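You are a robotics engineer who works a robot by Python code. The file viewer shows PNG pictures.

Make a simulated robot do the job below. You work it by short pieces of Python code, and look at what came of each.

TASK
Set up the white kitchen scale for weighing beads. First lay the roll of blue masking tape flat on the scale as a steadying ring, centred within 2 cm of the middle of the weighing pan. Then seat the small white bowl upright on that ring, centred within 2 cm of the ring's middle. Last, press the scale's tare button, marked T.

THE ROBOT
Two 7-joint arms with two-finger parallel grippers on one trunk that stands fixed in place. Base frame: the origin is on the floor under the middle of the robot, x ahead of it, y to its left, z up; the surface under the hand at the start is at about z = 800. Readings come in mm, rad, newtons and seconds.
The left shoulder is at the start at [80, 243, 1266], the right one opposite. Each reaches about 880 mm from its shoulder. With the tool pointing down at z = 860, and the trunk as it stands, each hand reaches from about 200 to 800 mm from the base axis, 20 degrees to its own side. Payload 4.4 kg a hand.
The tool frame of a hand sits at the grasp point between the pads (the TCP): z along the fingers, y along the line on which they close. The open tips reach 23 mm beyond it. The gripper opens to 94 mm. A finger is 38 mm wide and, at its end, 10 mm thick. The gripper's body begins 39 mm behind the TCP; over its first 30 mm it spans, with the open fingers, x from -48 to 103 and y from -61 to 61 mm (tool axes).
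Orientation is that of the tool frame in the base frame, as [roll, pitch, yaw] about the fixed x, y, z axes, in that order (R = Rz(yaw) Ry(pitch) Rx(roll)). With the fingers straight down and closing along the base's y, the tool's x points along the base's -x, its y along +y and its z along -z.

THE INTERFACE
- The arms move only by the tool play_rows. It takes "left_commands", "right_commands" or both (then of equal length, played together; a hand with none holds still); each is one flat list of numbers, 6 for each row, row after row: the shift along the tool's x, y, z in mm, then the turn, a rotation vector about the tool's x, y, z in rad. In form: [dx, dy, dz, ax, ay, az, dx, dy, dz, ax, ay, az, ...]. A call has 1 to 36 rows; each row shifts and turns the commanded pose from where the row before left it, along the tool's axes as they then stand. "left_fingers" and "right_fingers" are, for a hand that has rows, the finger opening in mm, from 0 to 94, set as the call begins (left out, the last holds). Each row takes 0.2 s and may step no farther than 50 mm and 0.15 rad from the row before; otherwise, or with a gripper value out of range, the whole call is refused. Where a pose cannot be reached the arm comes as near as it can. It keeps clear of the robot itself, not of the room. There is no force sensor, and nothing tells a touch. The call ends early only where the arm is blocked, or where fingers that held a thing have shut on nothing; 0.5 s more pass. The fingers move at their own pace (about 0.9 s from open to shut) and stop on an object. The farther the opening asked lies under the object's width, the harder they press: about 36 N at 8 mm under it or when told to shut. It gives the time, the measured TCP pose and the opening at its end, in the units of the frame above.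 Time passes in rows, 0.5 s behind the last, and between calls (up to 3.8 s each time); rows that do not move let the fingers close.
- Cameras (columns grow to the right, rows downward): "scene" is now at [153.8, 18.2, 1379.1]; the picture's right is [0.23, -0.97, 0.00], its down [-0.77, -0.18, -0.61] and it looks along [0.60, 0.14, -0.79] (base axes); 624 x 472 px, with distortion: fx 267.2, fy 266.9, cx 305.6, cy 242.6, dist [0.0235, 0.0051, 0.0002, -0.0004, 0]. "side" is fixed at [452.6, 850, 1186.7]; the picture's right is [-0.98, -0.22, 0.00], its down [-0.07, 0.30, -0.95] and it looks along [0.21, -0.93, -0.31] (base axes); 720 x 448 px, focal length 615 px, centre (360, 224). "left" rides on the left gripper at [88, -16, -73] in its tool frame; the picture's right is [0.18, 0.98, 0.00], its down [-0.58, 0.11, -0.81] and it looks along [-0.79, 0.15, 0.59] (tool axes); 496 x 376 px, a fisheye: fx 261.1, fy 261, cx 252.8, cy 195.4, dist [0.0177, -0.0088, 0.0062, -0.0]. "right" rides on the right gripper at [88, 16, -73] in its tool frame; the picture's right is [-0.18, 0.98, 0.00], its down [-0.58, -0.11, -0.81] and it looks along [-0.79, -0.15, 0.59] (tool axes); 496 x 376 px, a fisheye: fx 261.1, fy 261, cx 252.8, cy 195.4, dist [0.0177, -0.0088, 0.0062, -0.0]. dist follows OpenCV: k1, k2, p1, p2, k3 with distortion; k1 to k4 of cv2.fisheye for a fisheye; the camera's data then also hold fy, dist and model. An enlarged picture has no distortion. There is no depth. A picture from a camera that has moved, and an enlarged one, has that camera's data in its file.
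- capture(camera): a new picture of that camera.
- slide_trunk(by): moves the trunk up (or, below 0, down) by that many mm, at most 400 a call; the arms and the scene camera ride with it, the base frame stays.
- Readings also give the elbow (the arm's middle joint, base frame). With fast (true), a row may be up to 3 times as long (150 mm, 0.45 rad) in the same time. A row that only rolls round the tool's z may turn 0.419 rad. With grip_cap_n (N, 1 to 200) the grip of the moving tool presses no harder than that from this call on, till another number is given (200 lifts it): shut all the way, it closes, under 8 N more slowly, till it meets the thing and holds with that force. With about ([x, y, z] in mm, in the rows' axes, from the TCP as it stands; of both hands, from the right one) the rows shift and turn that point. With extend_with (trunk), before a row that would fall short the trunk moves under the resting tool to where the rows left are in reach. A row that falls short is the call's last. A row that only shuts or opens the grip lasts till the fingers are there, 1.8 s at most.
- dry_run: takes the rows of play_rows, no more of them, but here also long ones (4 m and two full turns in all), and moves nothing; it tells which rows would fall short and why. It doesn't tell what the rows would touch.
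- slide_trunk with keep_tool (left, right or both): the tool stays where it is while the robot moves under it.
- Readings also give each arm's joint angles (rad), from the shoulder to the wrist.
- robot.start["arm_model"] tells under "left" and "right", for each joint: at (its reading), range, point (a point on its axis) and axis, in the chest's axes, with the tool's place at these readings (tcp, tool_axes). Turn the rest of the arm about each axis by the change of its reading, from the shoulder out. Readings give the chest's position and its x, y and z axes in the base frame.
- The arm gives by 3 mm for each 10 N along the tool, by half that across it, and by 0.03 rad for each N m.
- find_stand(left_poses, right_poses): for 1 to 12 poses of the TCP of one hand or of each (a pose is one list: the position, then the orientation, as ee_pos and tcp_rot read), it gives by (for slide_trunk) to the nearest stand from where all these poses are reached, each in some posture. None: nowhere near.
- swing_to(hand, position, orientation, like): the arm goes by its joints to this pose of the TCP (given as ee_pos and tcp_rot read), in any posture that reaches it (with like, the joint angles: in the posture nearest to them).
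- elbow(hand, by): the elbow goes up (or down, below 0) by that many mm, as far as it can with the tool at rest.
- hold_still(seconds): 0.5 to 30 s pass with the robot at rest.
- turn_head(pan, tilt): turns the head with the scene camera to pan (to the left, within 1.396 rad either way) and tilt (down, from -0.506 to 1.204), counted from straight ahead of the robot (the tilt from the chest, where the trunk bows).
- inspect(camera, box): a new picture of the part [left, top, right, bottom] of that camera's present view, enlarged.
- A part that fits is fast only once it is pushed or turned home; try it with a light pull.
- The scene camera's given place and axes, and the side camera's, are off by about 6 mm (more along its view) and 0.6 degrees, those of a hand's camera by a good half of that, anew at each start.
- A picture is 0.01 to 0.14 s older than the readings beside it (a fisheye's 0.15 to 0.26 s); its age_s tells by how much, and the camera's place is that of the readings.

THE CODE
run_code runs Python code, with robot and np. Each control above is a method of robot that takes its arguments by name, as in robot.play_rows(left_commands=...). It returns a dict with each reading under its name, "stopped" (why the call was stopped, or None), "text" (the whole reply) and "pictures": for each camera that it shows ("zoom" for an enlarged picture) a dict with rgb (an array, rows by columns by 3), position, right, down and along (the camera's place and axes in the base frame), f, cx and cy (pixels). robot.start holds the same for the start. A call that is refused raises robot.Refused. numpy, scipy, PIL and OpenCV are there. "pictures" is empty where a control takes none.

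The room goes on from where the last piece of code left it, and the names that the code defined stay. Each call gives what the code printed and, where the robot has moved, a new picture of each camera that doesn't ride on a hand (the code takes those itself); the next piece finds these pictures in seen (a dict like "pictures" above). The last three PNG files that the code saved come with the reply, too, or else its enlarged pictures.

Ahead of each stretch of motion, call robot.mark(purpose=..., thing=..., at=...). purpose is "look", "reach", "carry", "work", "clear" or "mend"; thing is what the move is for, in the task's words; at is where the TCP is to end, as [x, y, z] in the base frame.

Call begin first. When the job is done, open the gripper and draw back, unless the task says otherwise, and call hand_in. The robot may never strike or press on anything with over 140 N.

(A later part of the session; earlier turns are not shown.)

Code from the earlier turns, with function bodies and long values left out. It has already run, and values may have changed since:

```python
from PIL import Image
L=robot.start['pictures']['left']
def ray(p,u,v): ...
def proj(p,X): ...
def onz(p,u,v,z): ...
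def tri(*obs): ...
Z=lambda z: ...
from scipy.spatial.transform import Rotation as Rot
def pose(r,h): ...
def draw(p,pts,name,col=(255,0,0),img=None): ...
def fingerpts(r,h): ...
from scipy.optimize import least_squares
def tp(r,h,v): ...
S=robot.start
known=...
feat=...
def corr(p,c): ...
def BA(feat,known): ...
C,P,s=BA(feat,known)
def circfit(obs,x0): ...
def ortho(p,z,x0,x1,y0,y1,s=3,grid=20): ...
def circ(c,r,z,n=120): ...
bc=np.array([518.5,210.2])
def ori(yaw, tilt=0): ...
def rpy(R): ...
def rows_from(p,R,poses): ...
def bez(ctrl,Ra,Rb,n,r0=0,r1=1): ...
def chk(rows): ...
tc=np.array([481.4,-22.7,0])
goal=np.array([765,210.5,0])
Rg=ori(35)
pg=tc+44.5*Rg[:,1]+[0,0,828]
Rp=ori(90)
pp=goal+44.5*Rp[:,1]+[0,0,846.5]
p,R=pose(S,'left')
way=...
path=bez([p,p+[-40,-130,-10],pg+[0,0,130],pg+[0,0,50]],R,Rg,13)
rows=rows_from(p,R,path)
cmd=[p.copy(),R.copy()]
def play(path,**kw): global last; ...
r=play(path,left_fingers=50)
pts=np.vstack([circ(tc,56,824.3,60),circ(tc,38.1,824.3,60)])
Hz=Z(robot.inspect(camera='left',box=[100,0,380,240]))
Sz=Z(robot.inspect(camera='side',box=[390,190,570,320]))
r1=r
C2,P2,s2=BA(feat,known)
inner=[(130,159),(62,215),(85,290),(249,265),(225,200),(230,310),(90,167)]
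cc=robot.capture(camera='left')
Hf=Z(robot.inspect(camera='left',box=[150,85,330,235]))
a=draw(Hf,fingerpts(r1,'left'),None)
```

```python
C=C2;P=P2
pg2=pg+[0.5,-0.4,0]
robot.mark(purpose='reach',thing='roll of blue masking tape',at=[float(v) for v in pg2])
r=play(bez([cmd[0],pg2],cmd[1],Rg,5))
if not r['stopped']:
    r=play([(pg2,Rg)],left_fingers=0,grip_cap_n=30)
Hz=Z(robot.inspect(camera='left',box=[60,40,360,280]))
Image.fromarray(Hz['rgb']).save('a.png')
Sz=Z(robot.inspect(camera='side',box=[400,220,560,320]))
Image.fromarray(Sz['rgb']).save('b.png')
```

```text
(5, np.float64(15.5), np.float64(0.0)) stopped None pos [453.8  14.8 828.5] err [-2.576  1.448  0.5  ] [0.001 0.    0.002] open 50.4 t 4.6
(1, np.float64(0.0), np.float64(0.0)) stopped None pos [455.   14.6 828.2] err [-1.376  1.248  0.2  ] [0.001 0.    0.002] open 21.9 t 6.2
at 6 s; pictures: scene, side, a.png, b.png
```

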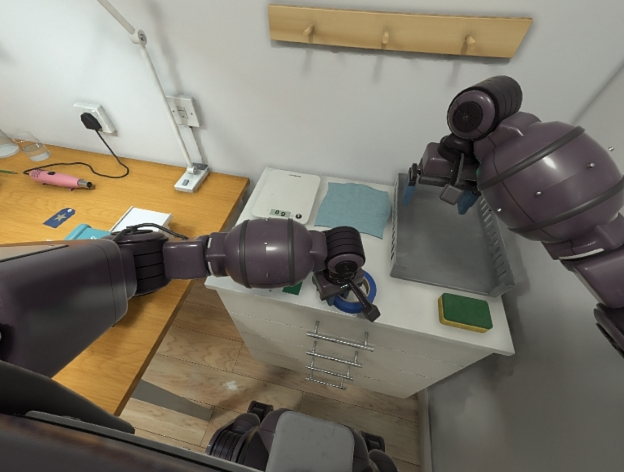

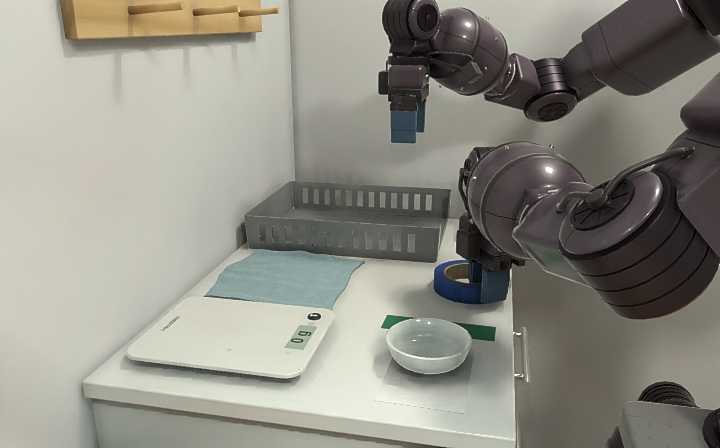

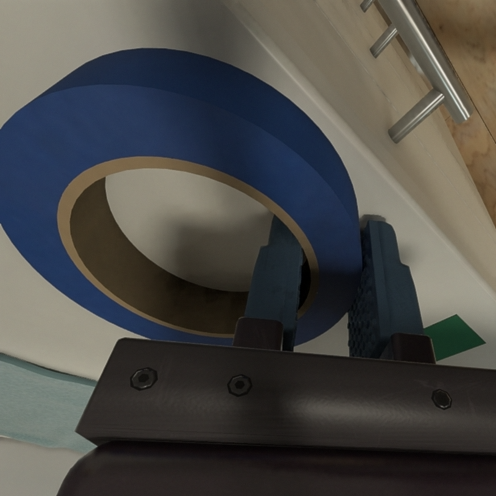

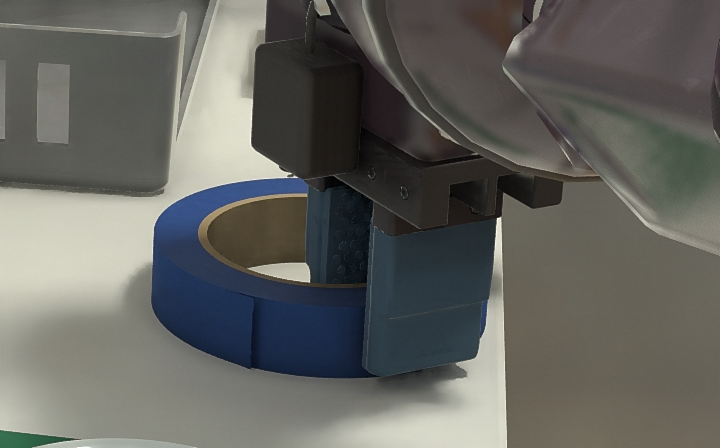

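```python
Hg=Hz;rg=r
pp=goal+44.5*Rp[:,1]+[0,0,846.2]
robot.mark(purpose='carry',thing='roll of blue masking tape',at=[float(v) for v in pp])
path=bez([pg2,pg2+[0,0,110],pp+[-15,-12,95],pp+[0,0,14]],Rg,Rp,16,0.08,0.9)
print(robot.dry_run(left_commands=rows_from(*cmd,path))['text'])
r=play(path)
print(r['left_joint angles'],r['chest position'])
Hz=Z(robot.inspect(camera='left',box=[60,40,360,280]))
Image.fromarray(np.hstack([Hg['rgb'],Hz['rgb']])).save('a.png')
Sz=Z(robot.inspect(camera='side',box=[115,240,355,390]))
q,Q=pose(r,'left');c=q-44.5*Q[:,1]
draw(corr(Sz,C['side']),np.vstack([circ(c,56,c[2]-3.9),circ(c,56,c[2]-28.4)]),'b.png');
```

```text
every row is in reach
(16, np.float64(37.8), np.float64(0.114)) stopped None pos [718.8 210.7 859.8] err [-1.7  0.2 -0.4] [-0.002 -0.003 -0.002] open 21.9 t 9.9
[0.995, 0.456, -0.777, 0.853, 0.951, -1.443, 2.007] [46.0, 0.7, 1263.3]
at 10 s; pictures: scene, side, a.png, b.png
```

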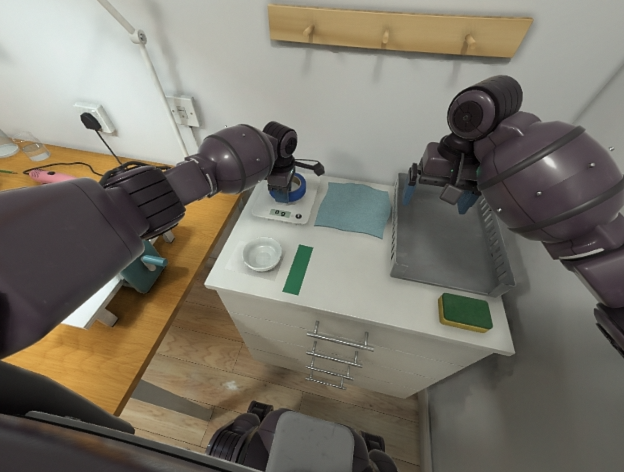

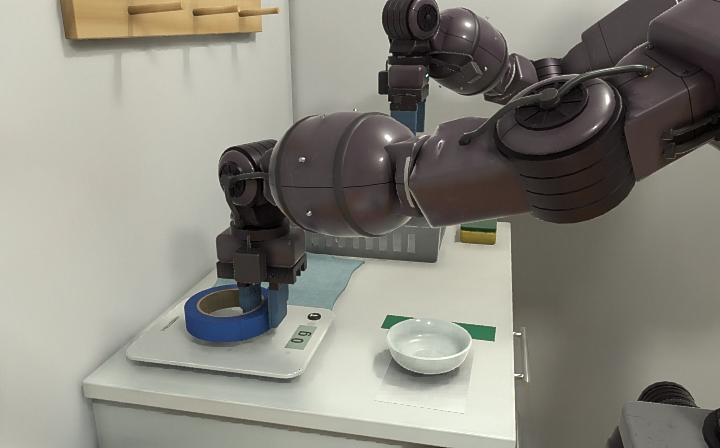

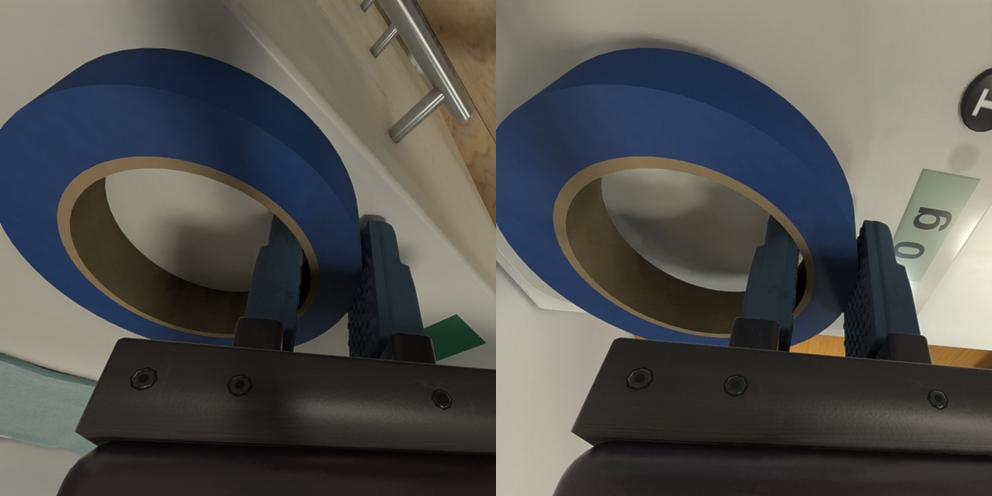

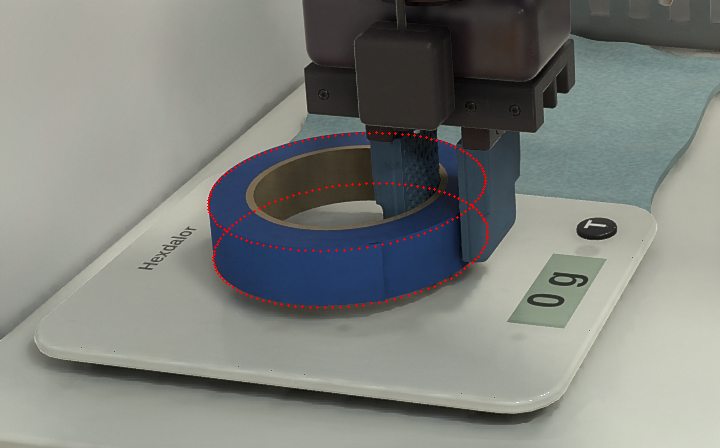

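```python
pp2=pp+[1,0,0.2]
robot.mark(purpose='carry',thing='roll of blue masking tape',at=[float(v) for v in pp2])
r=play(bez([cmd[0],pp2],Rp,Rp,4))
Sz=Z(robot.inspect(camera='side',box=[115,240,355,390]))
```

```text
(4, np.float64(4.9), np.float64(0.0)) stopped None pos [720.6 210.9 846.8] err [-0.9  0.4  0.4] [-0.002 -0.003 -0.002] open 21.9 t 11.1
at 11 s; pictures: scene, side, 056_zoom.png
```

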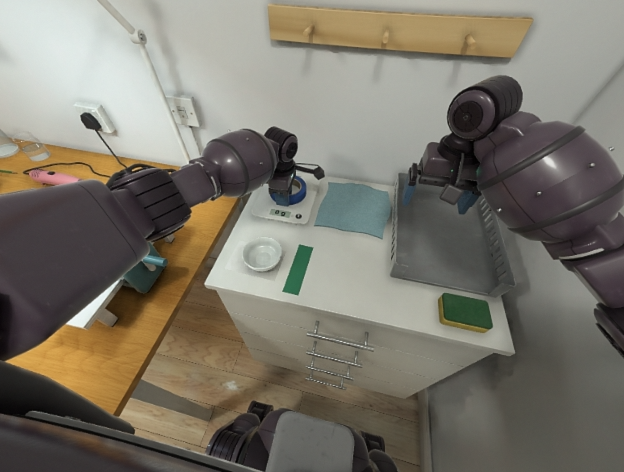

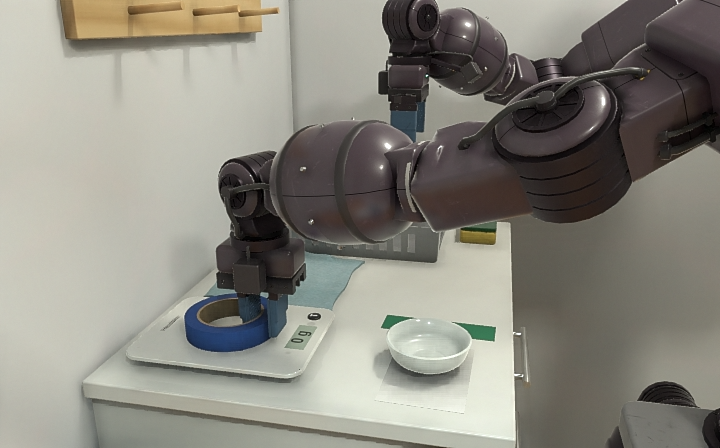

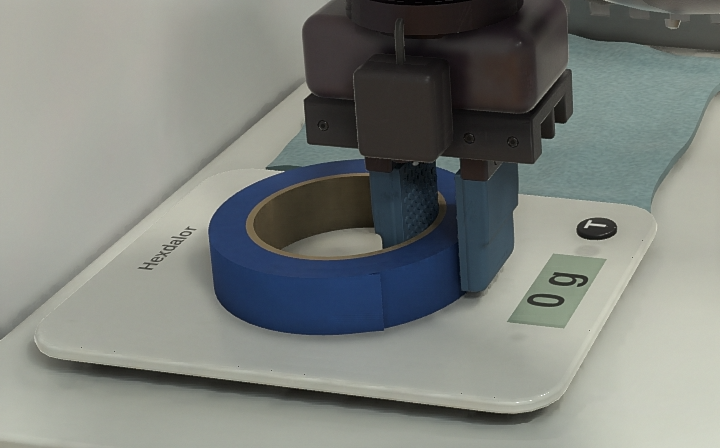

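```python
pp3=pp2+[0,0,-1]
robot.mark(purpose='clear',thing='roll of blue masking tape',at=[float(v) for v in pp3])
r=play([(pp3,Rp),(pp3,Rp)],left_fingers=38)
Sz=Z(robot.inspect(camera='side',box=[115,240,355,390]));Image.fromarray(Sz['rgb']).save('a.png')
Rb=ori(90,16)
pb=np.array([bc[0]-49.0+0.8,bc[1],843.1])
if r['left_opening']>35:
    robot.mark(purpose='reach',thing='small white bowl',at=[float(v) for v in pb])
    pre=pb-35*Rb[:,2]
    path=bez([pp3,pp3+[0,0,70],pp3+[0,0,85],pre-55*Rb[:,2]+[20,0,0],pre],Rp,Rb,15,0.15,0.9)
    print(np.array([q for q,_ in path]))
    d=robot.dry_run(left_commands=rows_from(*cmd,path))['text'];print(d)
    if d.startswith('every'):
        r=play(path)
        Hz=Z(robot.inspect(camera='left',box=[80,20,360,260]))
        draw(corr(Hz,C['left']),circ(bc,49.7,835.2),'b.png')
        Sz=Z(robot.inspect(camera='side',box=[340,270,540,395]))
        draw(corr(Sz,C['side']),np.vstack([circ(bc,49.7,835.2),fingerpts(r,'left')]),'c.png')
```

```text
(2, np.float64(1.0), np.float64(0.0)) stopped None pos [720.5 210.9 845.6] err [-1.   0.4  0.2] [-0.002 -0.001 -0.002] open 37.5 t 11.9
[[721.498 210.5   848.894]
 [721.357 210.5   859.22 ]
 [719.626 210.498 875.819]
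 [709.804 210.486 895.586]
 [686.845 210.459 909.375]
 [657.117 210.425 916.108]
 [624.541 210.387 918.669]
 [591.128 210.348 918.413]
 [558.535 210.31  915.948]
 [528.324 210.275 911.58 ]
 [501.996 210.245 905.471]
 [481.045 210.222 897.72 ]
 [467.107 210.206 888.624]
 [461.375 210.2   880.154]
 [460.653 210.2   876.744]]
every row is in reach
(15, np.float64(33.4), np.float64(0.039)) stopped None pos [460.  212.2 876.8] err [-0.653  2.     0.056] [-0.003  0.001 -0.001] open 37.5 t 15.4
at 15 s; pictures: scene, side, a.png, b.png, c.png
```

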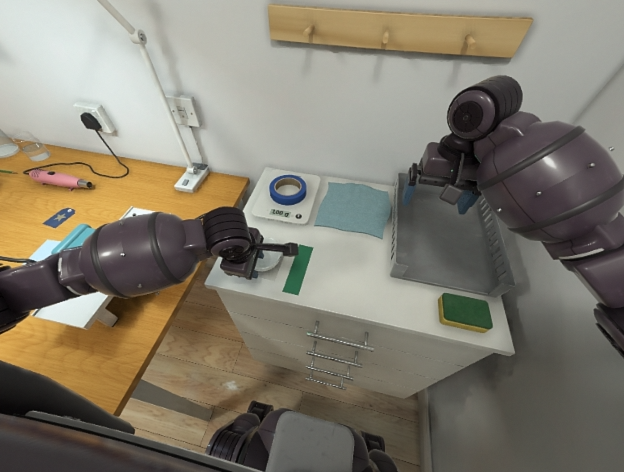

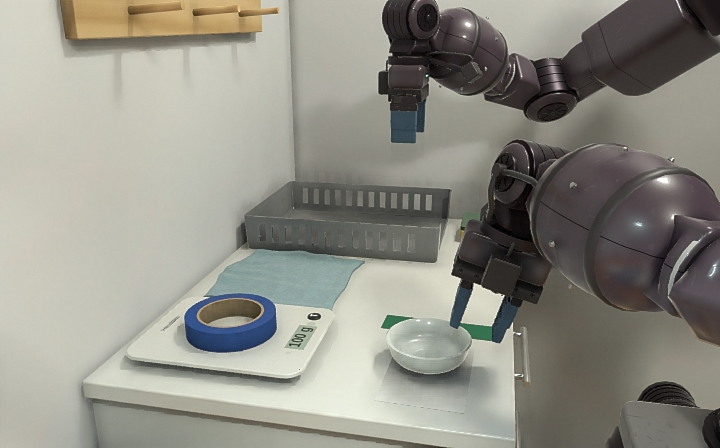

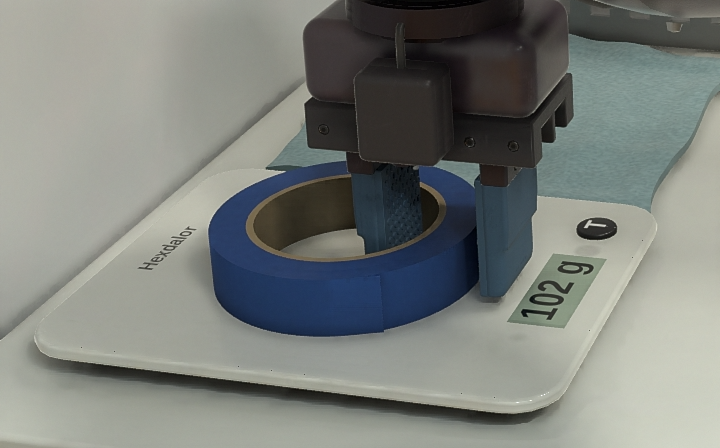

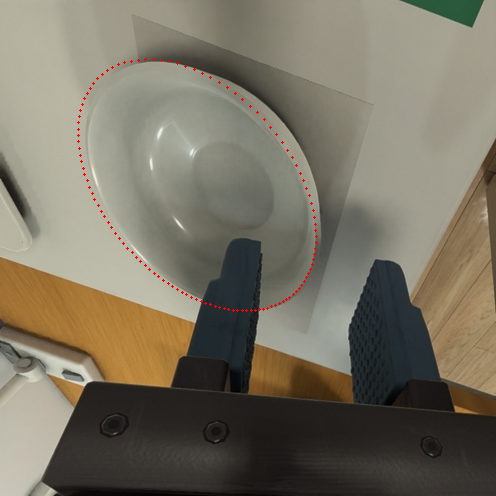

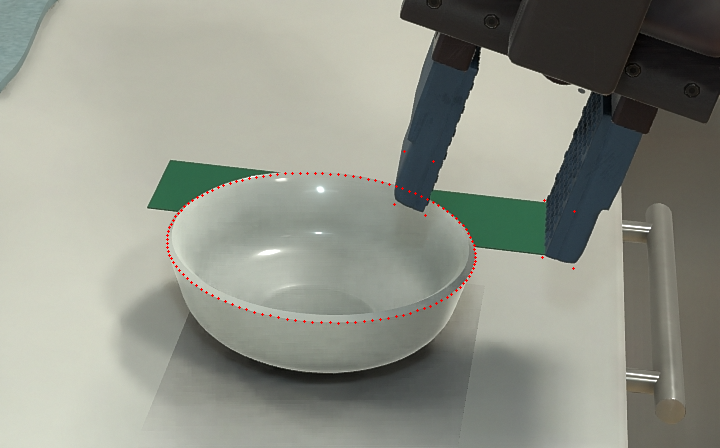

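```python
T1=Z(robot.inspect(camera='scene',box=[240,155,340,235]));T2=Z(robot.inspect(camera='side',box=[160,275,320,375]))
Image.fromarray(np.hstack([T1['rgb'][:448],T2['rgb']])).save('a.png')
pb2=pb+[-0.6,-1.6,0]
robot.mark(purpose='reach',thing='small white bowl',at=[float(v) for v in pb2])
r=play(bez([cmd[0],pb2],Rb,Rb,5))
if not r['stopped']:
    r=play([(pb2,Rb)],left_fingers=0,grip_cap_n=25)
rb=r
Hb=Z(robot.inspect(camera='left',box=[60,40,360,280]))
draw(corr(Hb,C['left']),circ(bc,49.7,835.2),'b.png')
Sz=Z(robot.inspect(camera='side',box=[340,270,540,395]))
draw(corr(Sz,C['side']),np.vstack([circ(bc,49.7,835.2)]),'c.png');
```

```text
(5, np.float64(10.8), np.float64(0.0)) stopped None pos [467.7 209.6 843.3] err [-2.   1.   0.2] [-0.003  0.    -0.003] open 37.5 t 16.8
(1, np.float64(0.0), np.float64(0.0)) stopped None pos [468.1 209.  845.4] err [-1.6  0.4  2.3] [0.002 0.    0.   ] open 8.7 t 18.1
at 18 s; pictures: scene, side, a.png, b.png, c.png
```

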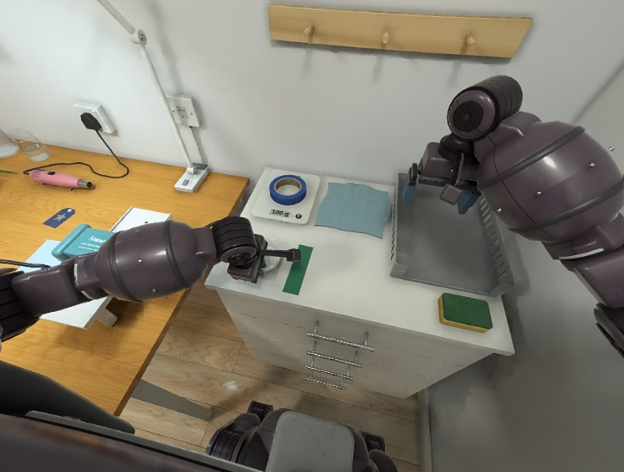

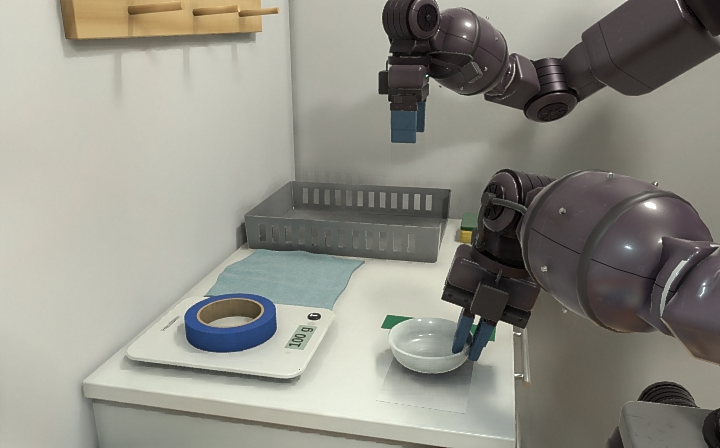

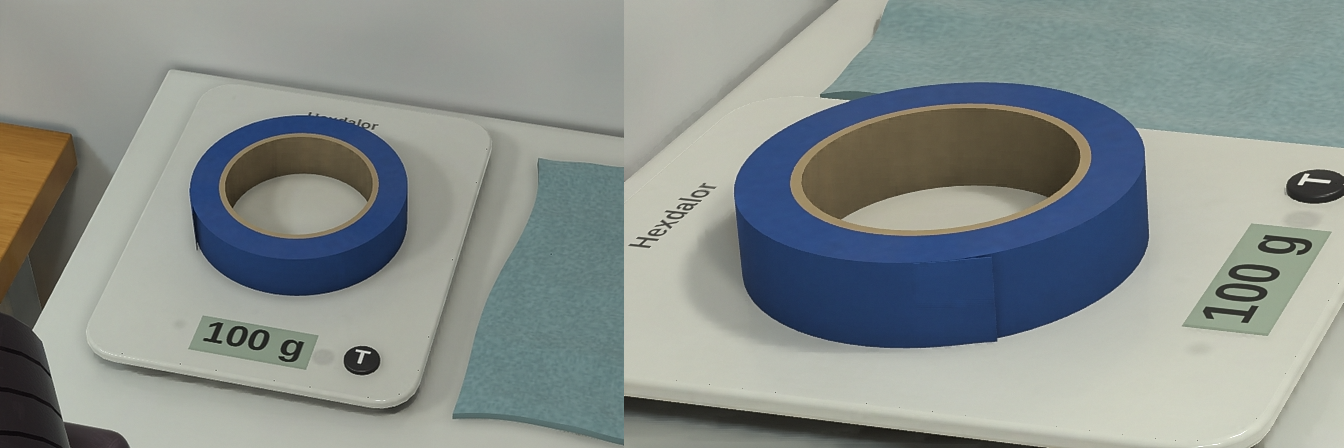

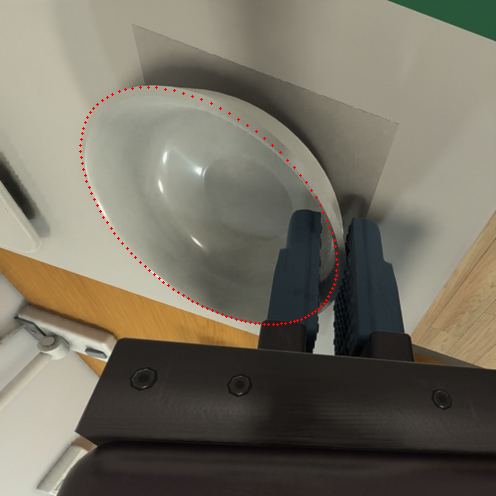

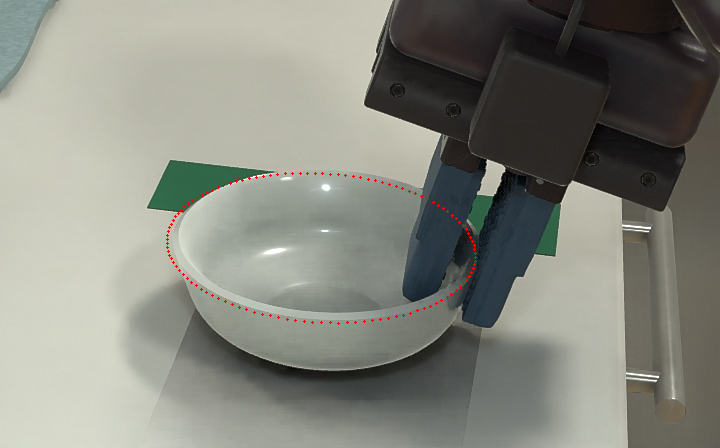

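```python
rc,e=circfit([('scene',T1,[(303,137),(373,186),(295,235),(225,187)]),('side',T2,[(965-624,108),(1081-624,157),(915-624,231),(802-624,180)])],[765,210,842,38]);print(rc,e)
robot.mark(purpose='carry',thing='small white bowl',at=[float(rc[0]-49),float(rc[1]),878.])
lift=pb2+[0,0,22]
r=play(bez([pb2,lift],Rb,Rb,4))
Hb2=Z(robot.inspect(camera='left',box=[60,40,360,280]))
Image.fromarray(np.hstack([Hb['rgb'],Hb2['rgb']])).save('a.png')
Sz=Z(robot.inspect(camera='side',box=[360,280,520,380]))
draw(corr(Sz,C['side']),np.vstack([circ(bc+[-2,0],49.7,855.2)]),'c.png');
```

```text
[764.618 210.756 842.763  37.945] 0.5286889680743115
(4, np.float64(7.8), np.float64(0.0)) stopped None pos [469.2 208.9 866.4] err [-0.5  0.3  1.3] [-0.003  0.002  0.001] open 7.6 t 19.4
at 19 s; pictures: scene, side, a.png, c.png
```

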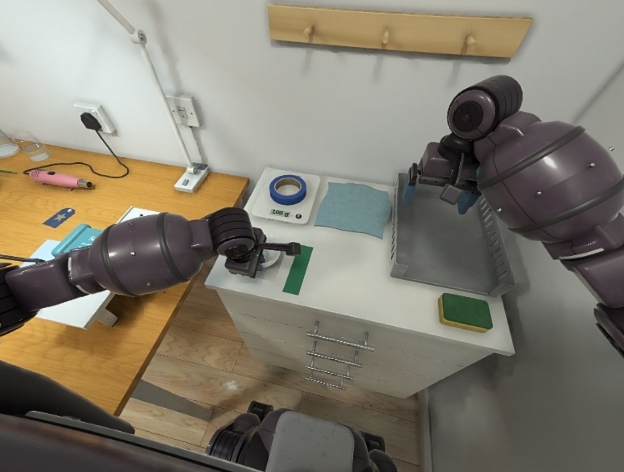

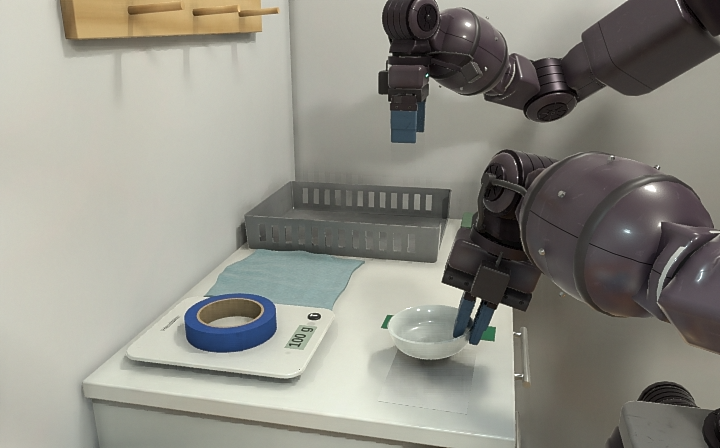

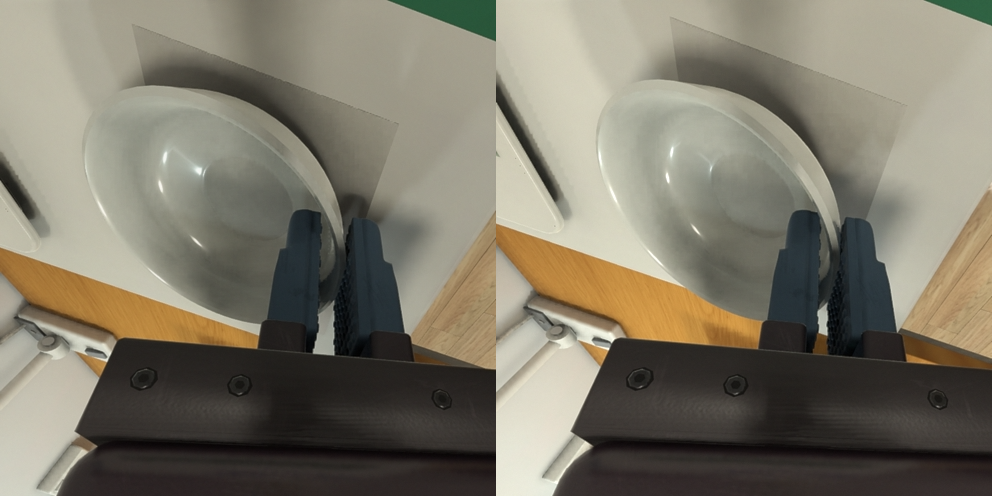

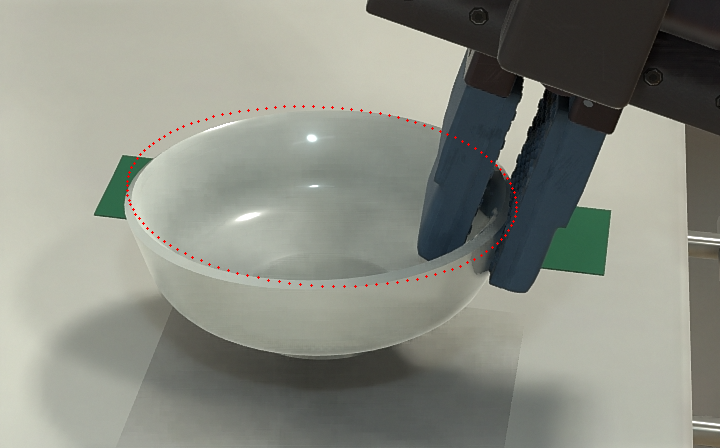

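```python
def circ3(x,r=49.7,dz=0,n=720):
    th=np.linspace(0,2*np.pi,n);M=Rot.from_rotvec([x[3],x[4],0]).as_matrix()
    return np.stack([r*np.cos(th),r*np.sin(th),dz+0*th],1)@M.T+x[:3]
def fit3(obs,x0):
    def res(x):
        out=[]
        for c,p,pts in obs:
            uv=proj(corr(p,C[c]),circ3(x));ctr=uv.mean(0)
            for pt in pts:
                i=min(np.argmin(np.linalg.norm(uv-pt,axis=1)),len(uv)-2);t=uv[i+1]-uv[i];t/=np.linalg.norm(t)
                d=np.array(pt)-uv[i];out.append(t[0]*d[1]-t[1]*d[0])
        return out
    s=least_squares(res,x0,x_scale=[1,1,1,.02,.02]);return s.x,np.abs(s.fun).max()
sp=[(125,203),(150,160),(215,124),(320,109),(400,116),(440,129),(517,198),(480,251),(420,276),(330,288),(240,282),(170,260),(135,229)]
hp=[(101,150),(111,103),(150,80),(130,222),(180,282),(240,317)]
x1,e=fit3([('side',Sz,sp)],[517,210,855,0,0]);print(x1,e)
xb,e=fit3([('side',Sz,sp),('left',Hb2,hp)],[517,210,855,0,0]);print(xb,e)
a=draw(corr(Sz,C['side']),circ3(xb,n=70),None);b=draw(corr(Hb2,C['left']),circ3(xb,n=70),None)
Image.fromarray(a).resize((1440,896)).save('a.png');Image.fromarray(b[50:350,70:400]).resize((990,900)).save('b.png')
rl=r
```

```text
[516.264 213.921 856.044  -0.005   0.065] 1.8055028860948532
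[516.187 209.797 853.698  -0.008   0.08 ] 5.115830740607296
at 19 s; pictures: a.png, b.png
```

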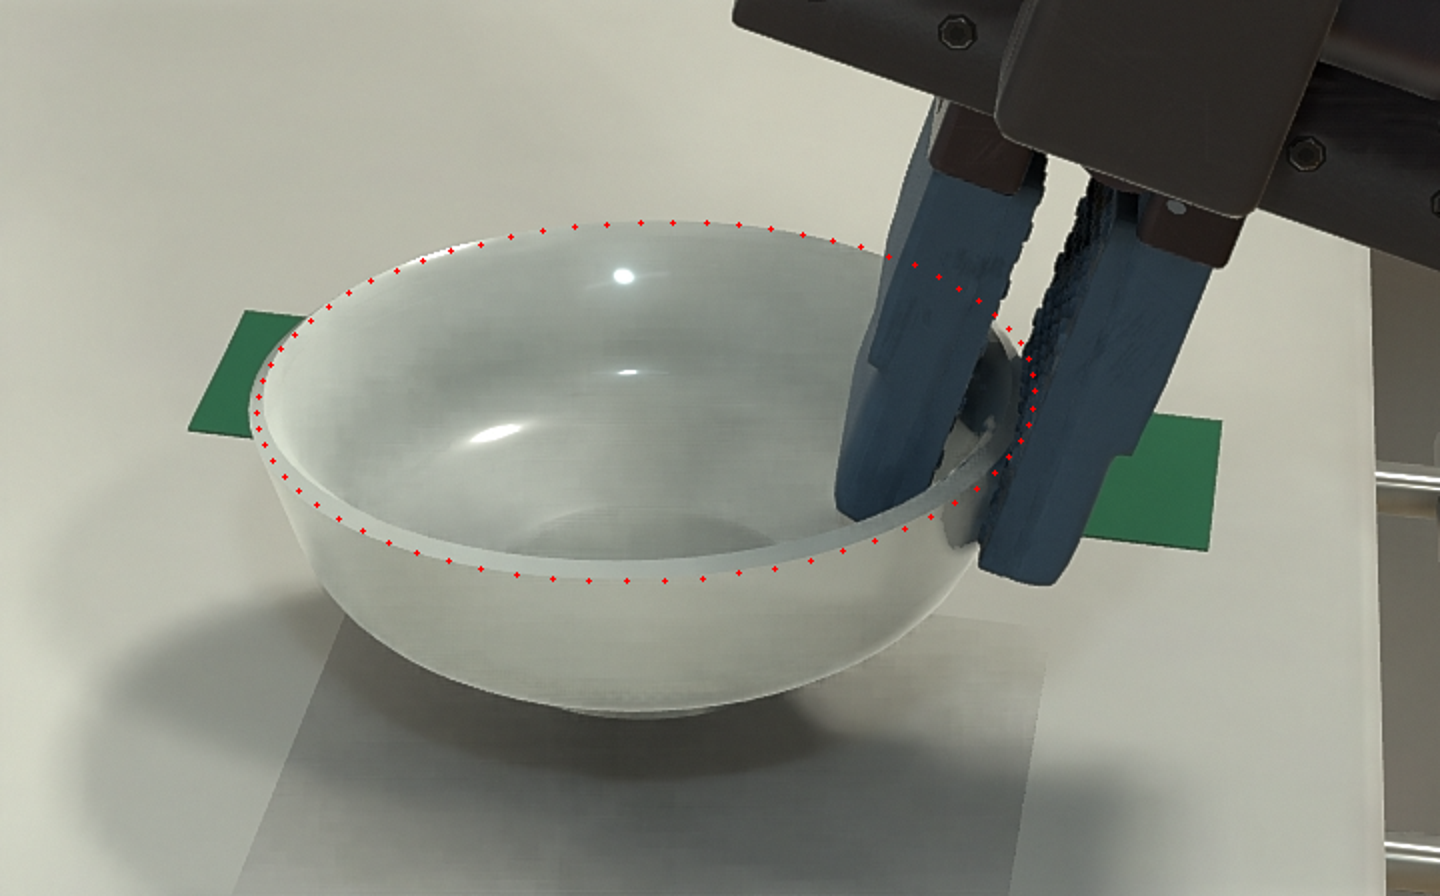

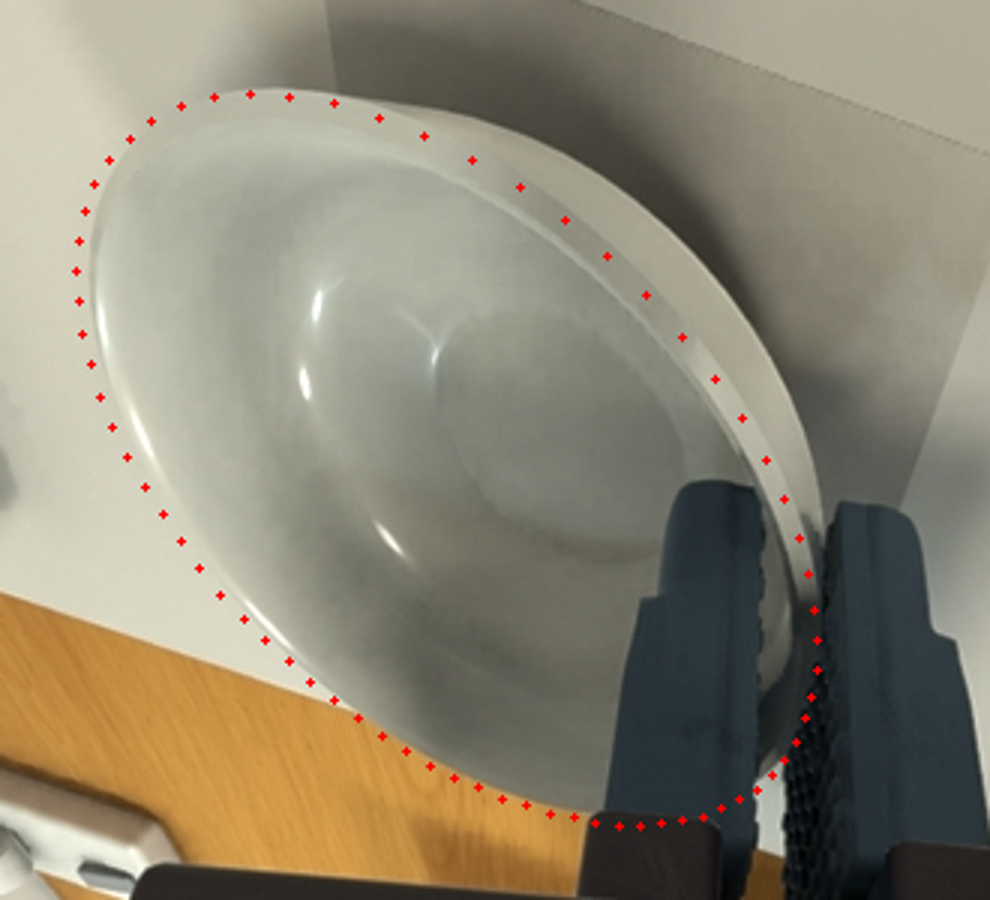

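```python
q,Q=pose(rl,'left')
inhand=Q.T@(np.array([516.2,210,854])-q);print(inhand)
Rs=ori(90,20)
ps=np.array([rc[0],rc[1],867.4])-Rs@inhand+[0.8,-0.3,0];print(ps)
robot.mark(purpose='carry',thing='small white bowl',at=[float(v) for v in ps])
path=bez([lift,lift+[10,0,70],ps+[-15,0,75],ps+[0,0,18]],Rb,Rs,15,0,0.7)
print(np.array([q for q,_ in path]))
d=robot.dry_run(left_commands=rows_from(*cmd,path))['text'];print(d)
if d.startswith('every'):
    r=play(path)
    Hb3=Z(robot.inspect(camera='left',box=[60,40,360,280]))
    Image.fromarray(np.hstack([Hb2['rgb'],draw(corr(Hb3,C['left']),circ(rc,56,842.7),None)])).save('a.png')
    Sz=Z(robot.inspect(camera='side',box=[160,255,320,355]))
    draw(corr(Sz,C['side']),circ(rc,49.7,867.4+18),'c.png')
    Sz1=Z(robot.inspect(camera='scene',box=[240,150,340,225]))
    draw(corr(Sz1,C['scene']),circ(rc,49.7,867.4+18),'b.png')
```

```text
[ -1.181 -41.827  24.761]
[717.645 209.275 876.362]
[[470.274 208.6   868.136]
 [473.473 208.606 876.669]
 [482.286 208.628 888.468]
 [497.919 208.67  900.515]
 [519.383 208.73  911.006]
 [545.081 208.803 919.268]
 [573.405 208.885 925.052]
 [602.79  208.969 928.234]
 [631.696 209.051 928.739]
 [658.601 209.127 926.518]
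 [681.981 209.191 921.568]
 [700.242 209.239 914.065]
 [711.824 209.266 904.989]
 [716.667 209.274 897.291]
 [717.645 209.275 894.362]]
every row is in reach
(15, np.float64(29.6), np.float64(0.01)) stopped None pos [716.8 211.1 894.4] err [-0.845  1.825  0.038] [-0.001 -0.001  0.001] open 7.6 t 22.7
at 23 s; pictures: scene, side, a.png, c.png, b.png
```

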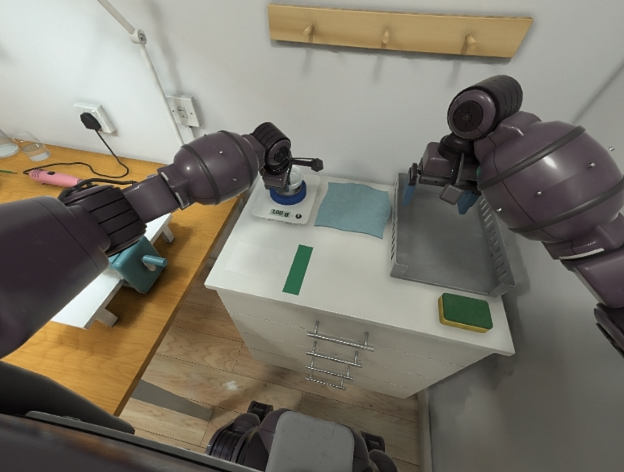

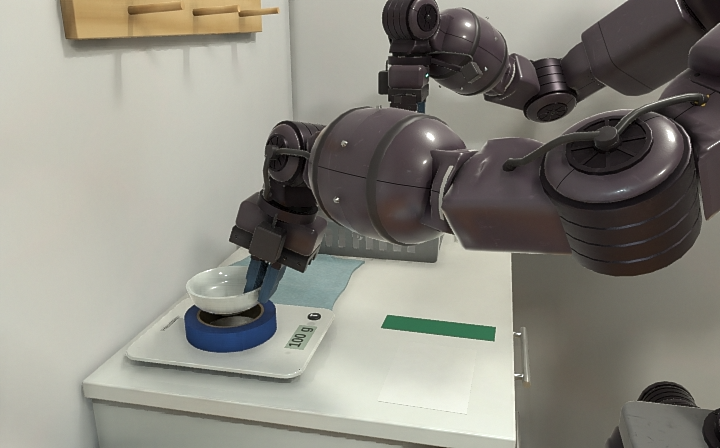

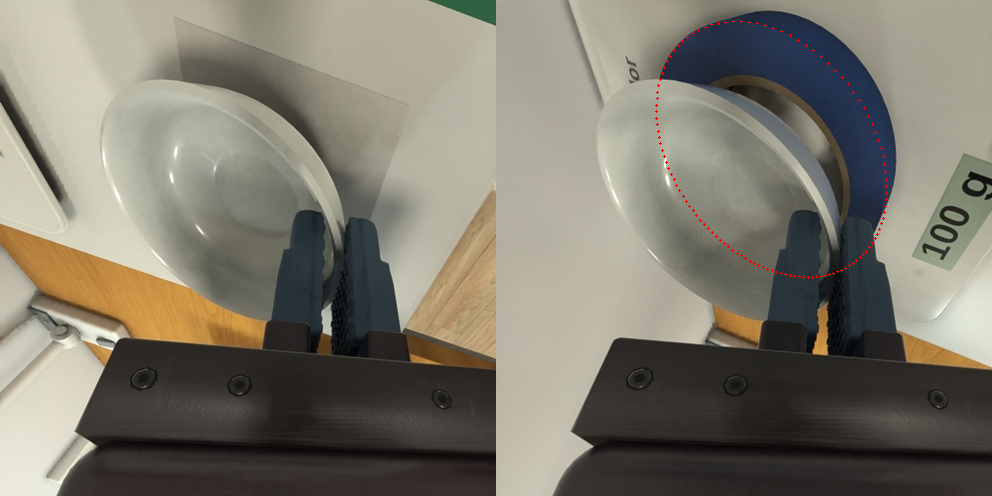

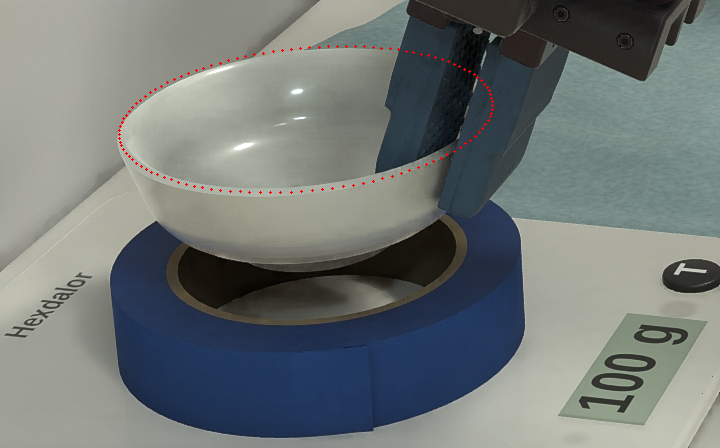

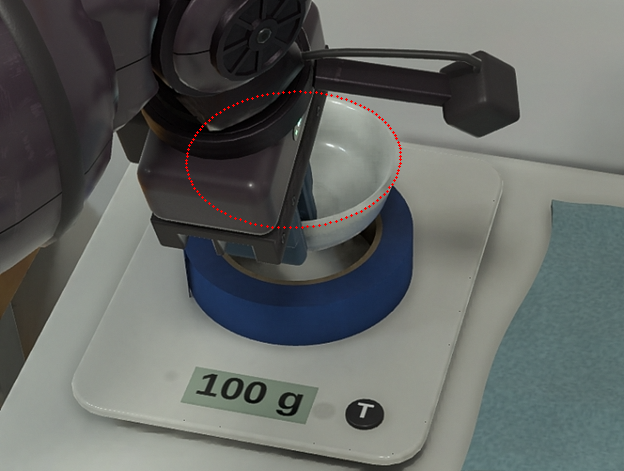

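```python
ps2=ps+[0,-0.8,0]
robot.mark(purpose='carry',thing='small white bowl',at=[float(v) for v in ps2])
r=play(bez([cmd[0],ps2],Rs,Rs,5))
Sz=Z(robot.inspect(camera='side',box=[160,255,320,355]))
draw(corr(Sz,C['side']),circ(rc,49.7,867.4),'c.png')
Hb3=Z(robot.inspect(camera='left',box=[60,40,360,280]))
Image.fromarray(np.hstack([Hb2['rgb'],Hb3['rgb']])).save('a.png')
```

```text
(5, np.float64(5.6), np.float64(0.0)) stopped None pos [717.3 210.2 876.1] err [-0.345  1.725 -0.262] [-0.001 -0.001  0.001] open 7.6 t 24.0
at 24 s; pictures: scene, side, c.png, a.png
```

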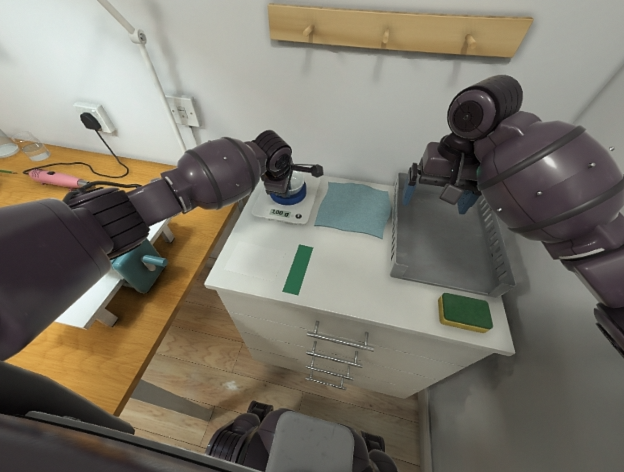

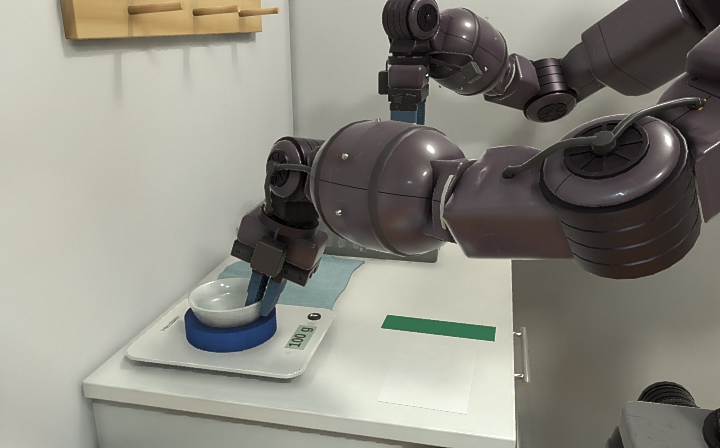

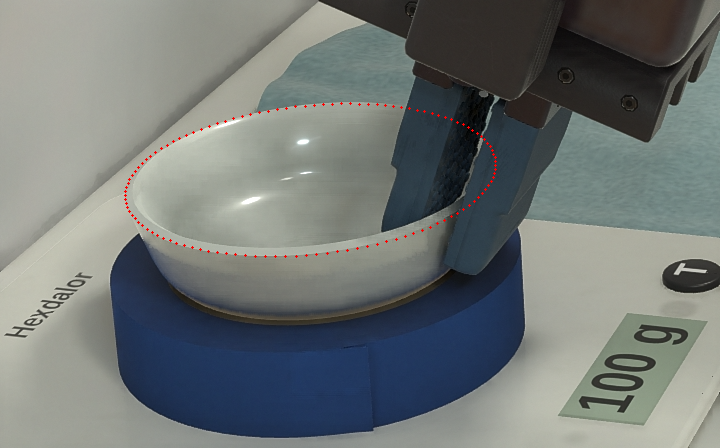

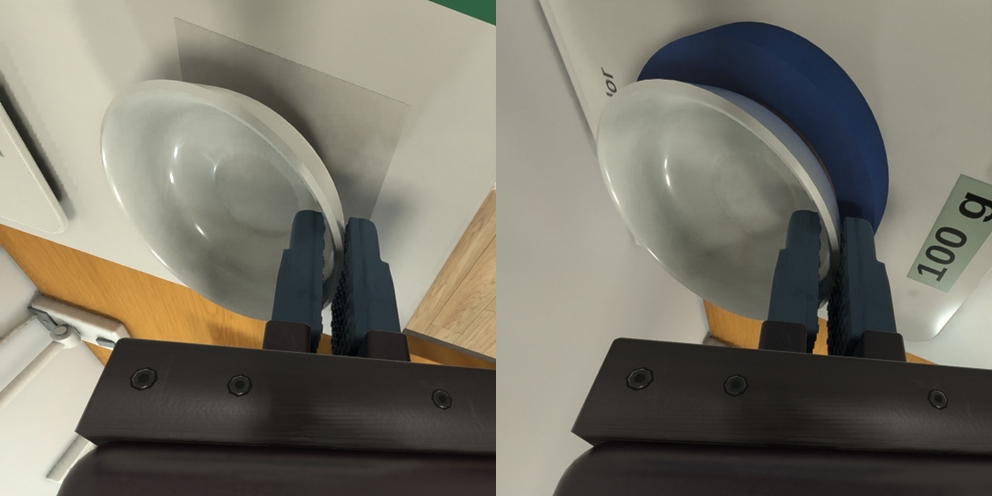

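```python
ps3=ps2+[0,0,-1.5]
robot.mark(purpose='carry',thing='small white bowl',at=[float(v) for v in ps3])
r=play([(ps3,Rs)])
Sz=Z(robot.inspect(camera='side',box=[160,255,320,355]))
draw(corr(Sz,C['side']),circ(rc,49.7,865.9),'c.png');
```

```text
(1, np.float64(1.5), np.float64(0.0)) stopped None pos [716.4 209.9 875.5] err [-1.245  1.425  0.638] [ 0.002 -0.001  0.003] open 7.6 t 24.6
at 25 s; pictures: scene, side, c.png
```

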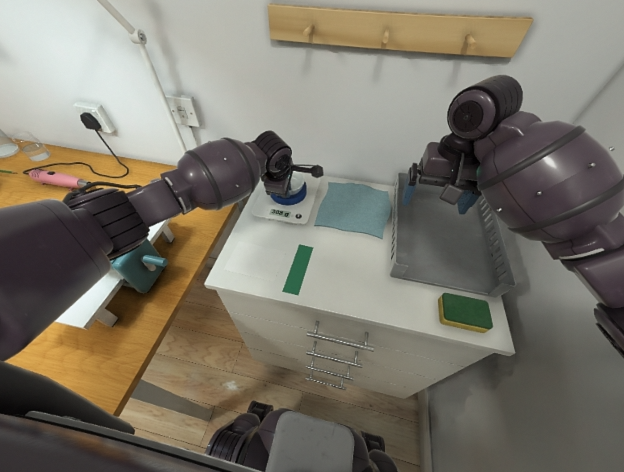

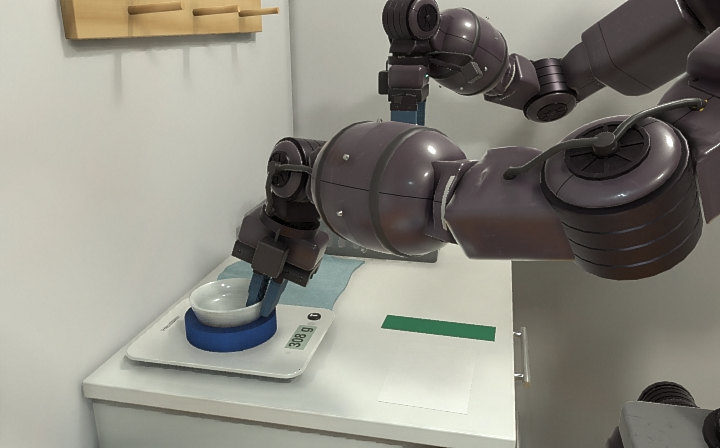

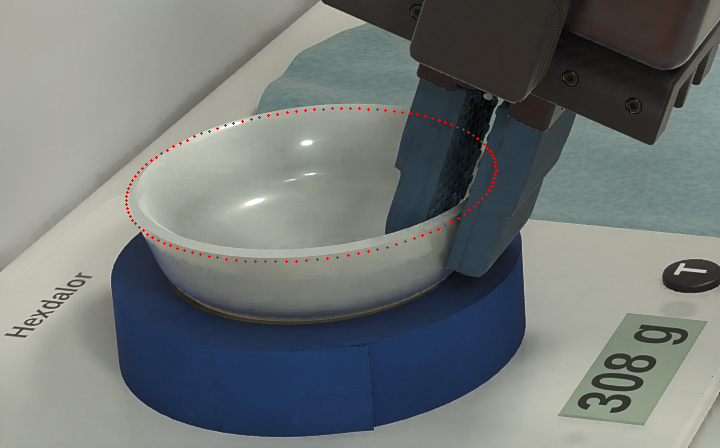

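```python
robot.mark(purpose='clear',thing='small white bowl',at=[float(v) for v in ps3])
r=play([(ps3,Rs)],left_fingers=22)
Sz=Z(robot.inspect(camera='side',box=[160,255,320,355]));Image.fromarray(Sz['rgb']).save('a.png')
Tb=np.array([674.3,155.2,820.5])
pt=Tb+[0.8,-1.0,23]
hov=pt+[0,0,25]
path=bez([ps3,ps3-55*Rs[:,2],hov+[3,4,62],hov],Rs,Rp,11,0.25,0.9)
for q,Q in path:
    F=np.array([q+Q@np.array([x,y,23]) for x in (-19,0,19) for y in (-21,-11,11,21)])
    print(q,'tip z',F[:,2].min().round(1),'radii',np.hypot(*(F[:,:2]-rc[:2]).T).min().round(1))
d=robot.dry_run(left_commands=rows_from(*cmd,path))['text'];print(d)
```

```text
(1, np.float64(0.0), np.float64(0.0)) stopped None pos [716.5 209.5 875.6] err [-1.145  1.025  0.738] [ 0.002 -0.001  0.003] open 21.7 t 25.4
[716.799 208.441 877.152] tip z 848.4 radii 20.4
[714.193 207.938 883.764] tip z 855.0 radii 23.0
[709.647 205.759 893.789] tip z 865.0 radii 27.8
[702.955 200.005 905.137] tip z 876.6 radii 35.4
[694.329 188.944 913.4  ] tip z 885.9 radii 44.3
[685.699 174.566 912.179] tip z 885.8 radii 56.9
[679.952 163.54  901.686] tip z 876.6 radii 67.6
[677.043 157.73  888.854] tip z 865.1 radii 74.0
[675.74  155.24  877.987] tip z 855.0 radii 77.1
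[675.229 154.383 870.931] tip z 847.9 radii 77.9
[675.1 154.2 868.5] tip z 845.5 radii 78.1
every row is in reach
at 25 s; pictures: scene, side, a.png
```

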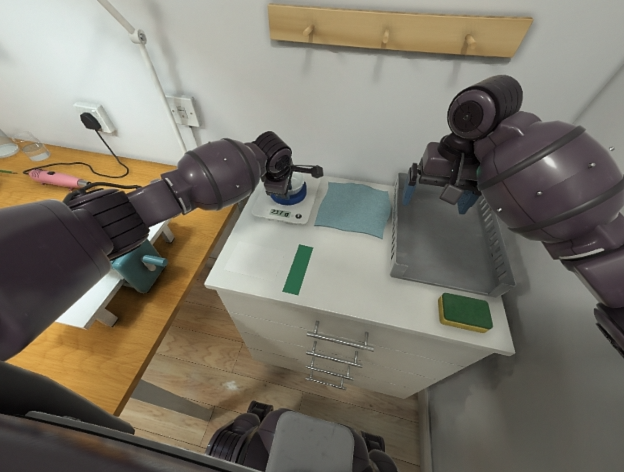

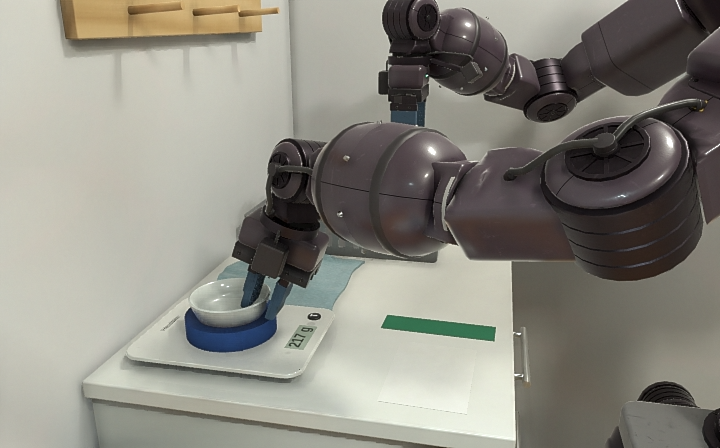

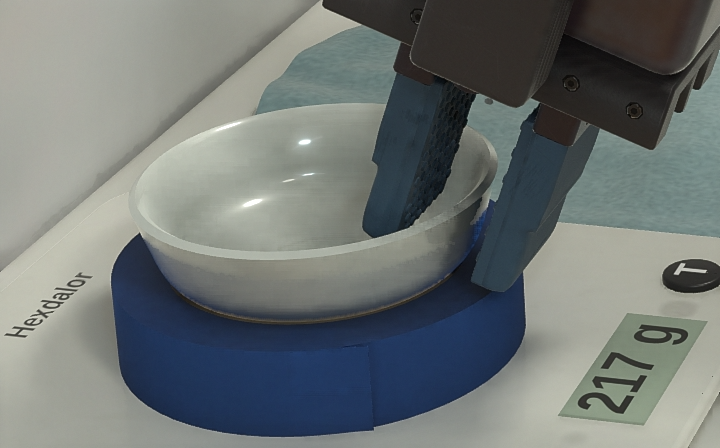

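```python
robot.mark(purpose='reach',thing="scale's tare button, marked T",at=[float(v) for v in hov])
r=play(path)
Hz=Z(robot.inspect(camera='left',box=[130,50,350,240]))
draw(corr(Hz,C['left']),circ(Tb,9,820.5,30),'a.png')
Sz=Z(robot.inspect(camera='side',box=[175,245,355,357]))
draw(corr(Sz,C['side']),np.vstack([circ(rc,49.7,867.4),fingerpts(r,'left'),circ(Tb,9,820.5,20)]),'b.png')
Sb=Z(robot.inspect(camera='side',box=[255,265,375,340]));Image.fromarray(Sb['rgb']).save('c.png')
```

```text
(11, np.float64(16.8), np.float64(0.076)) stopped None pos [673.7 153.7 868.6] err [-1.4 -0.5  0.1] [0.003 0.    0.001] open 21.7 t 28.0
at 28 s; pictures: scene, side, a.png, b.png, c.png
```

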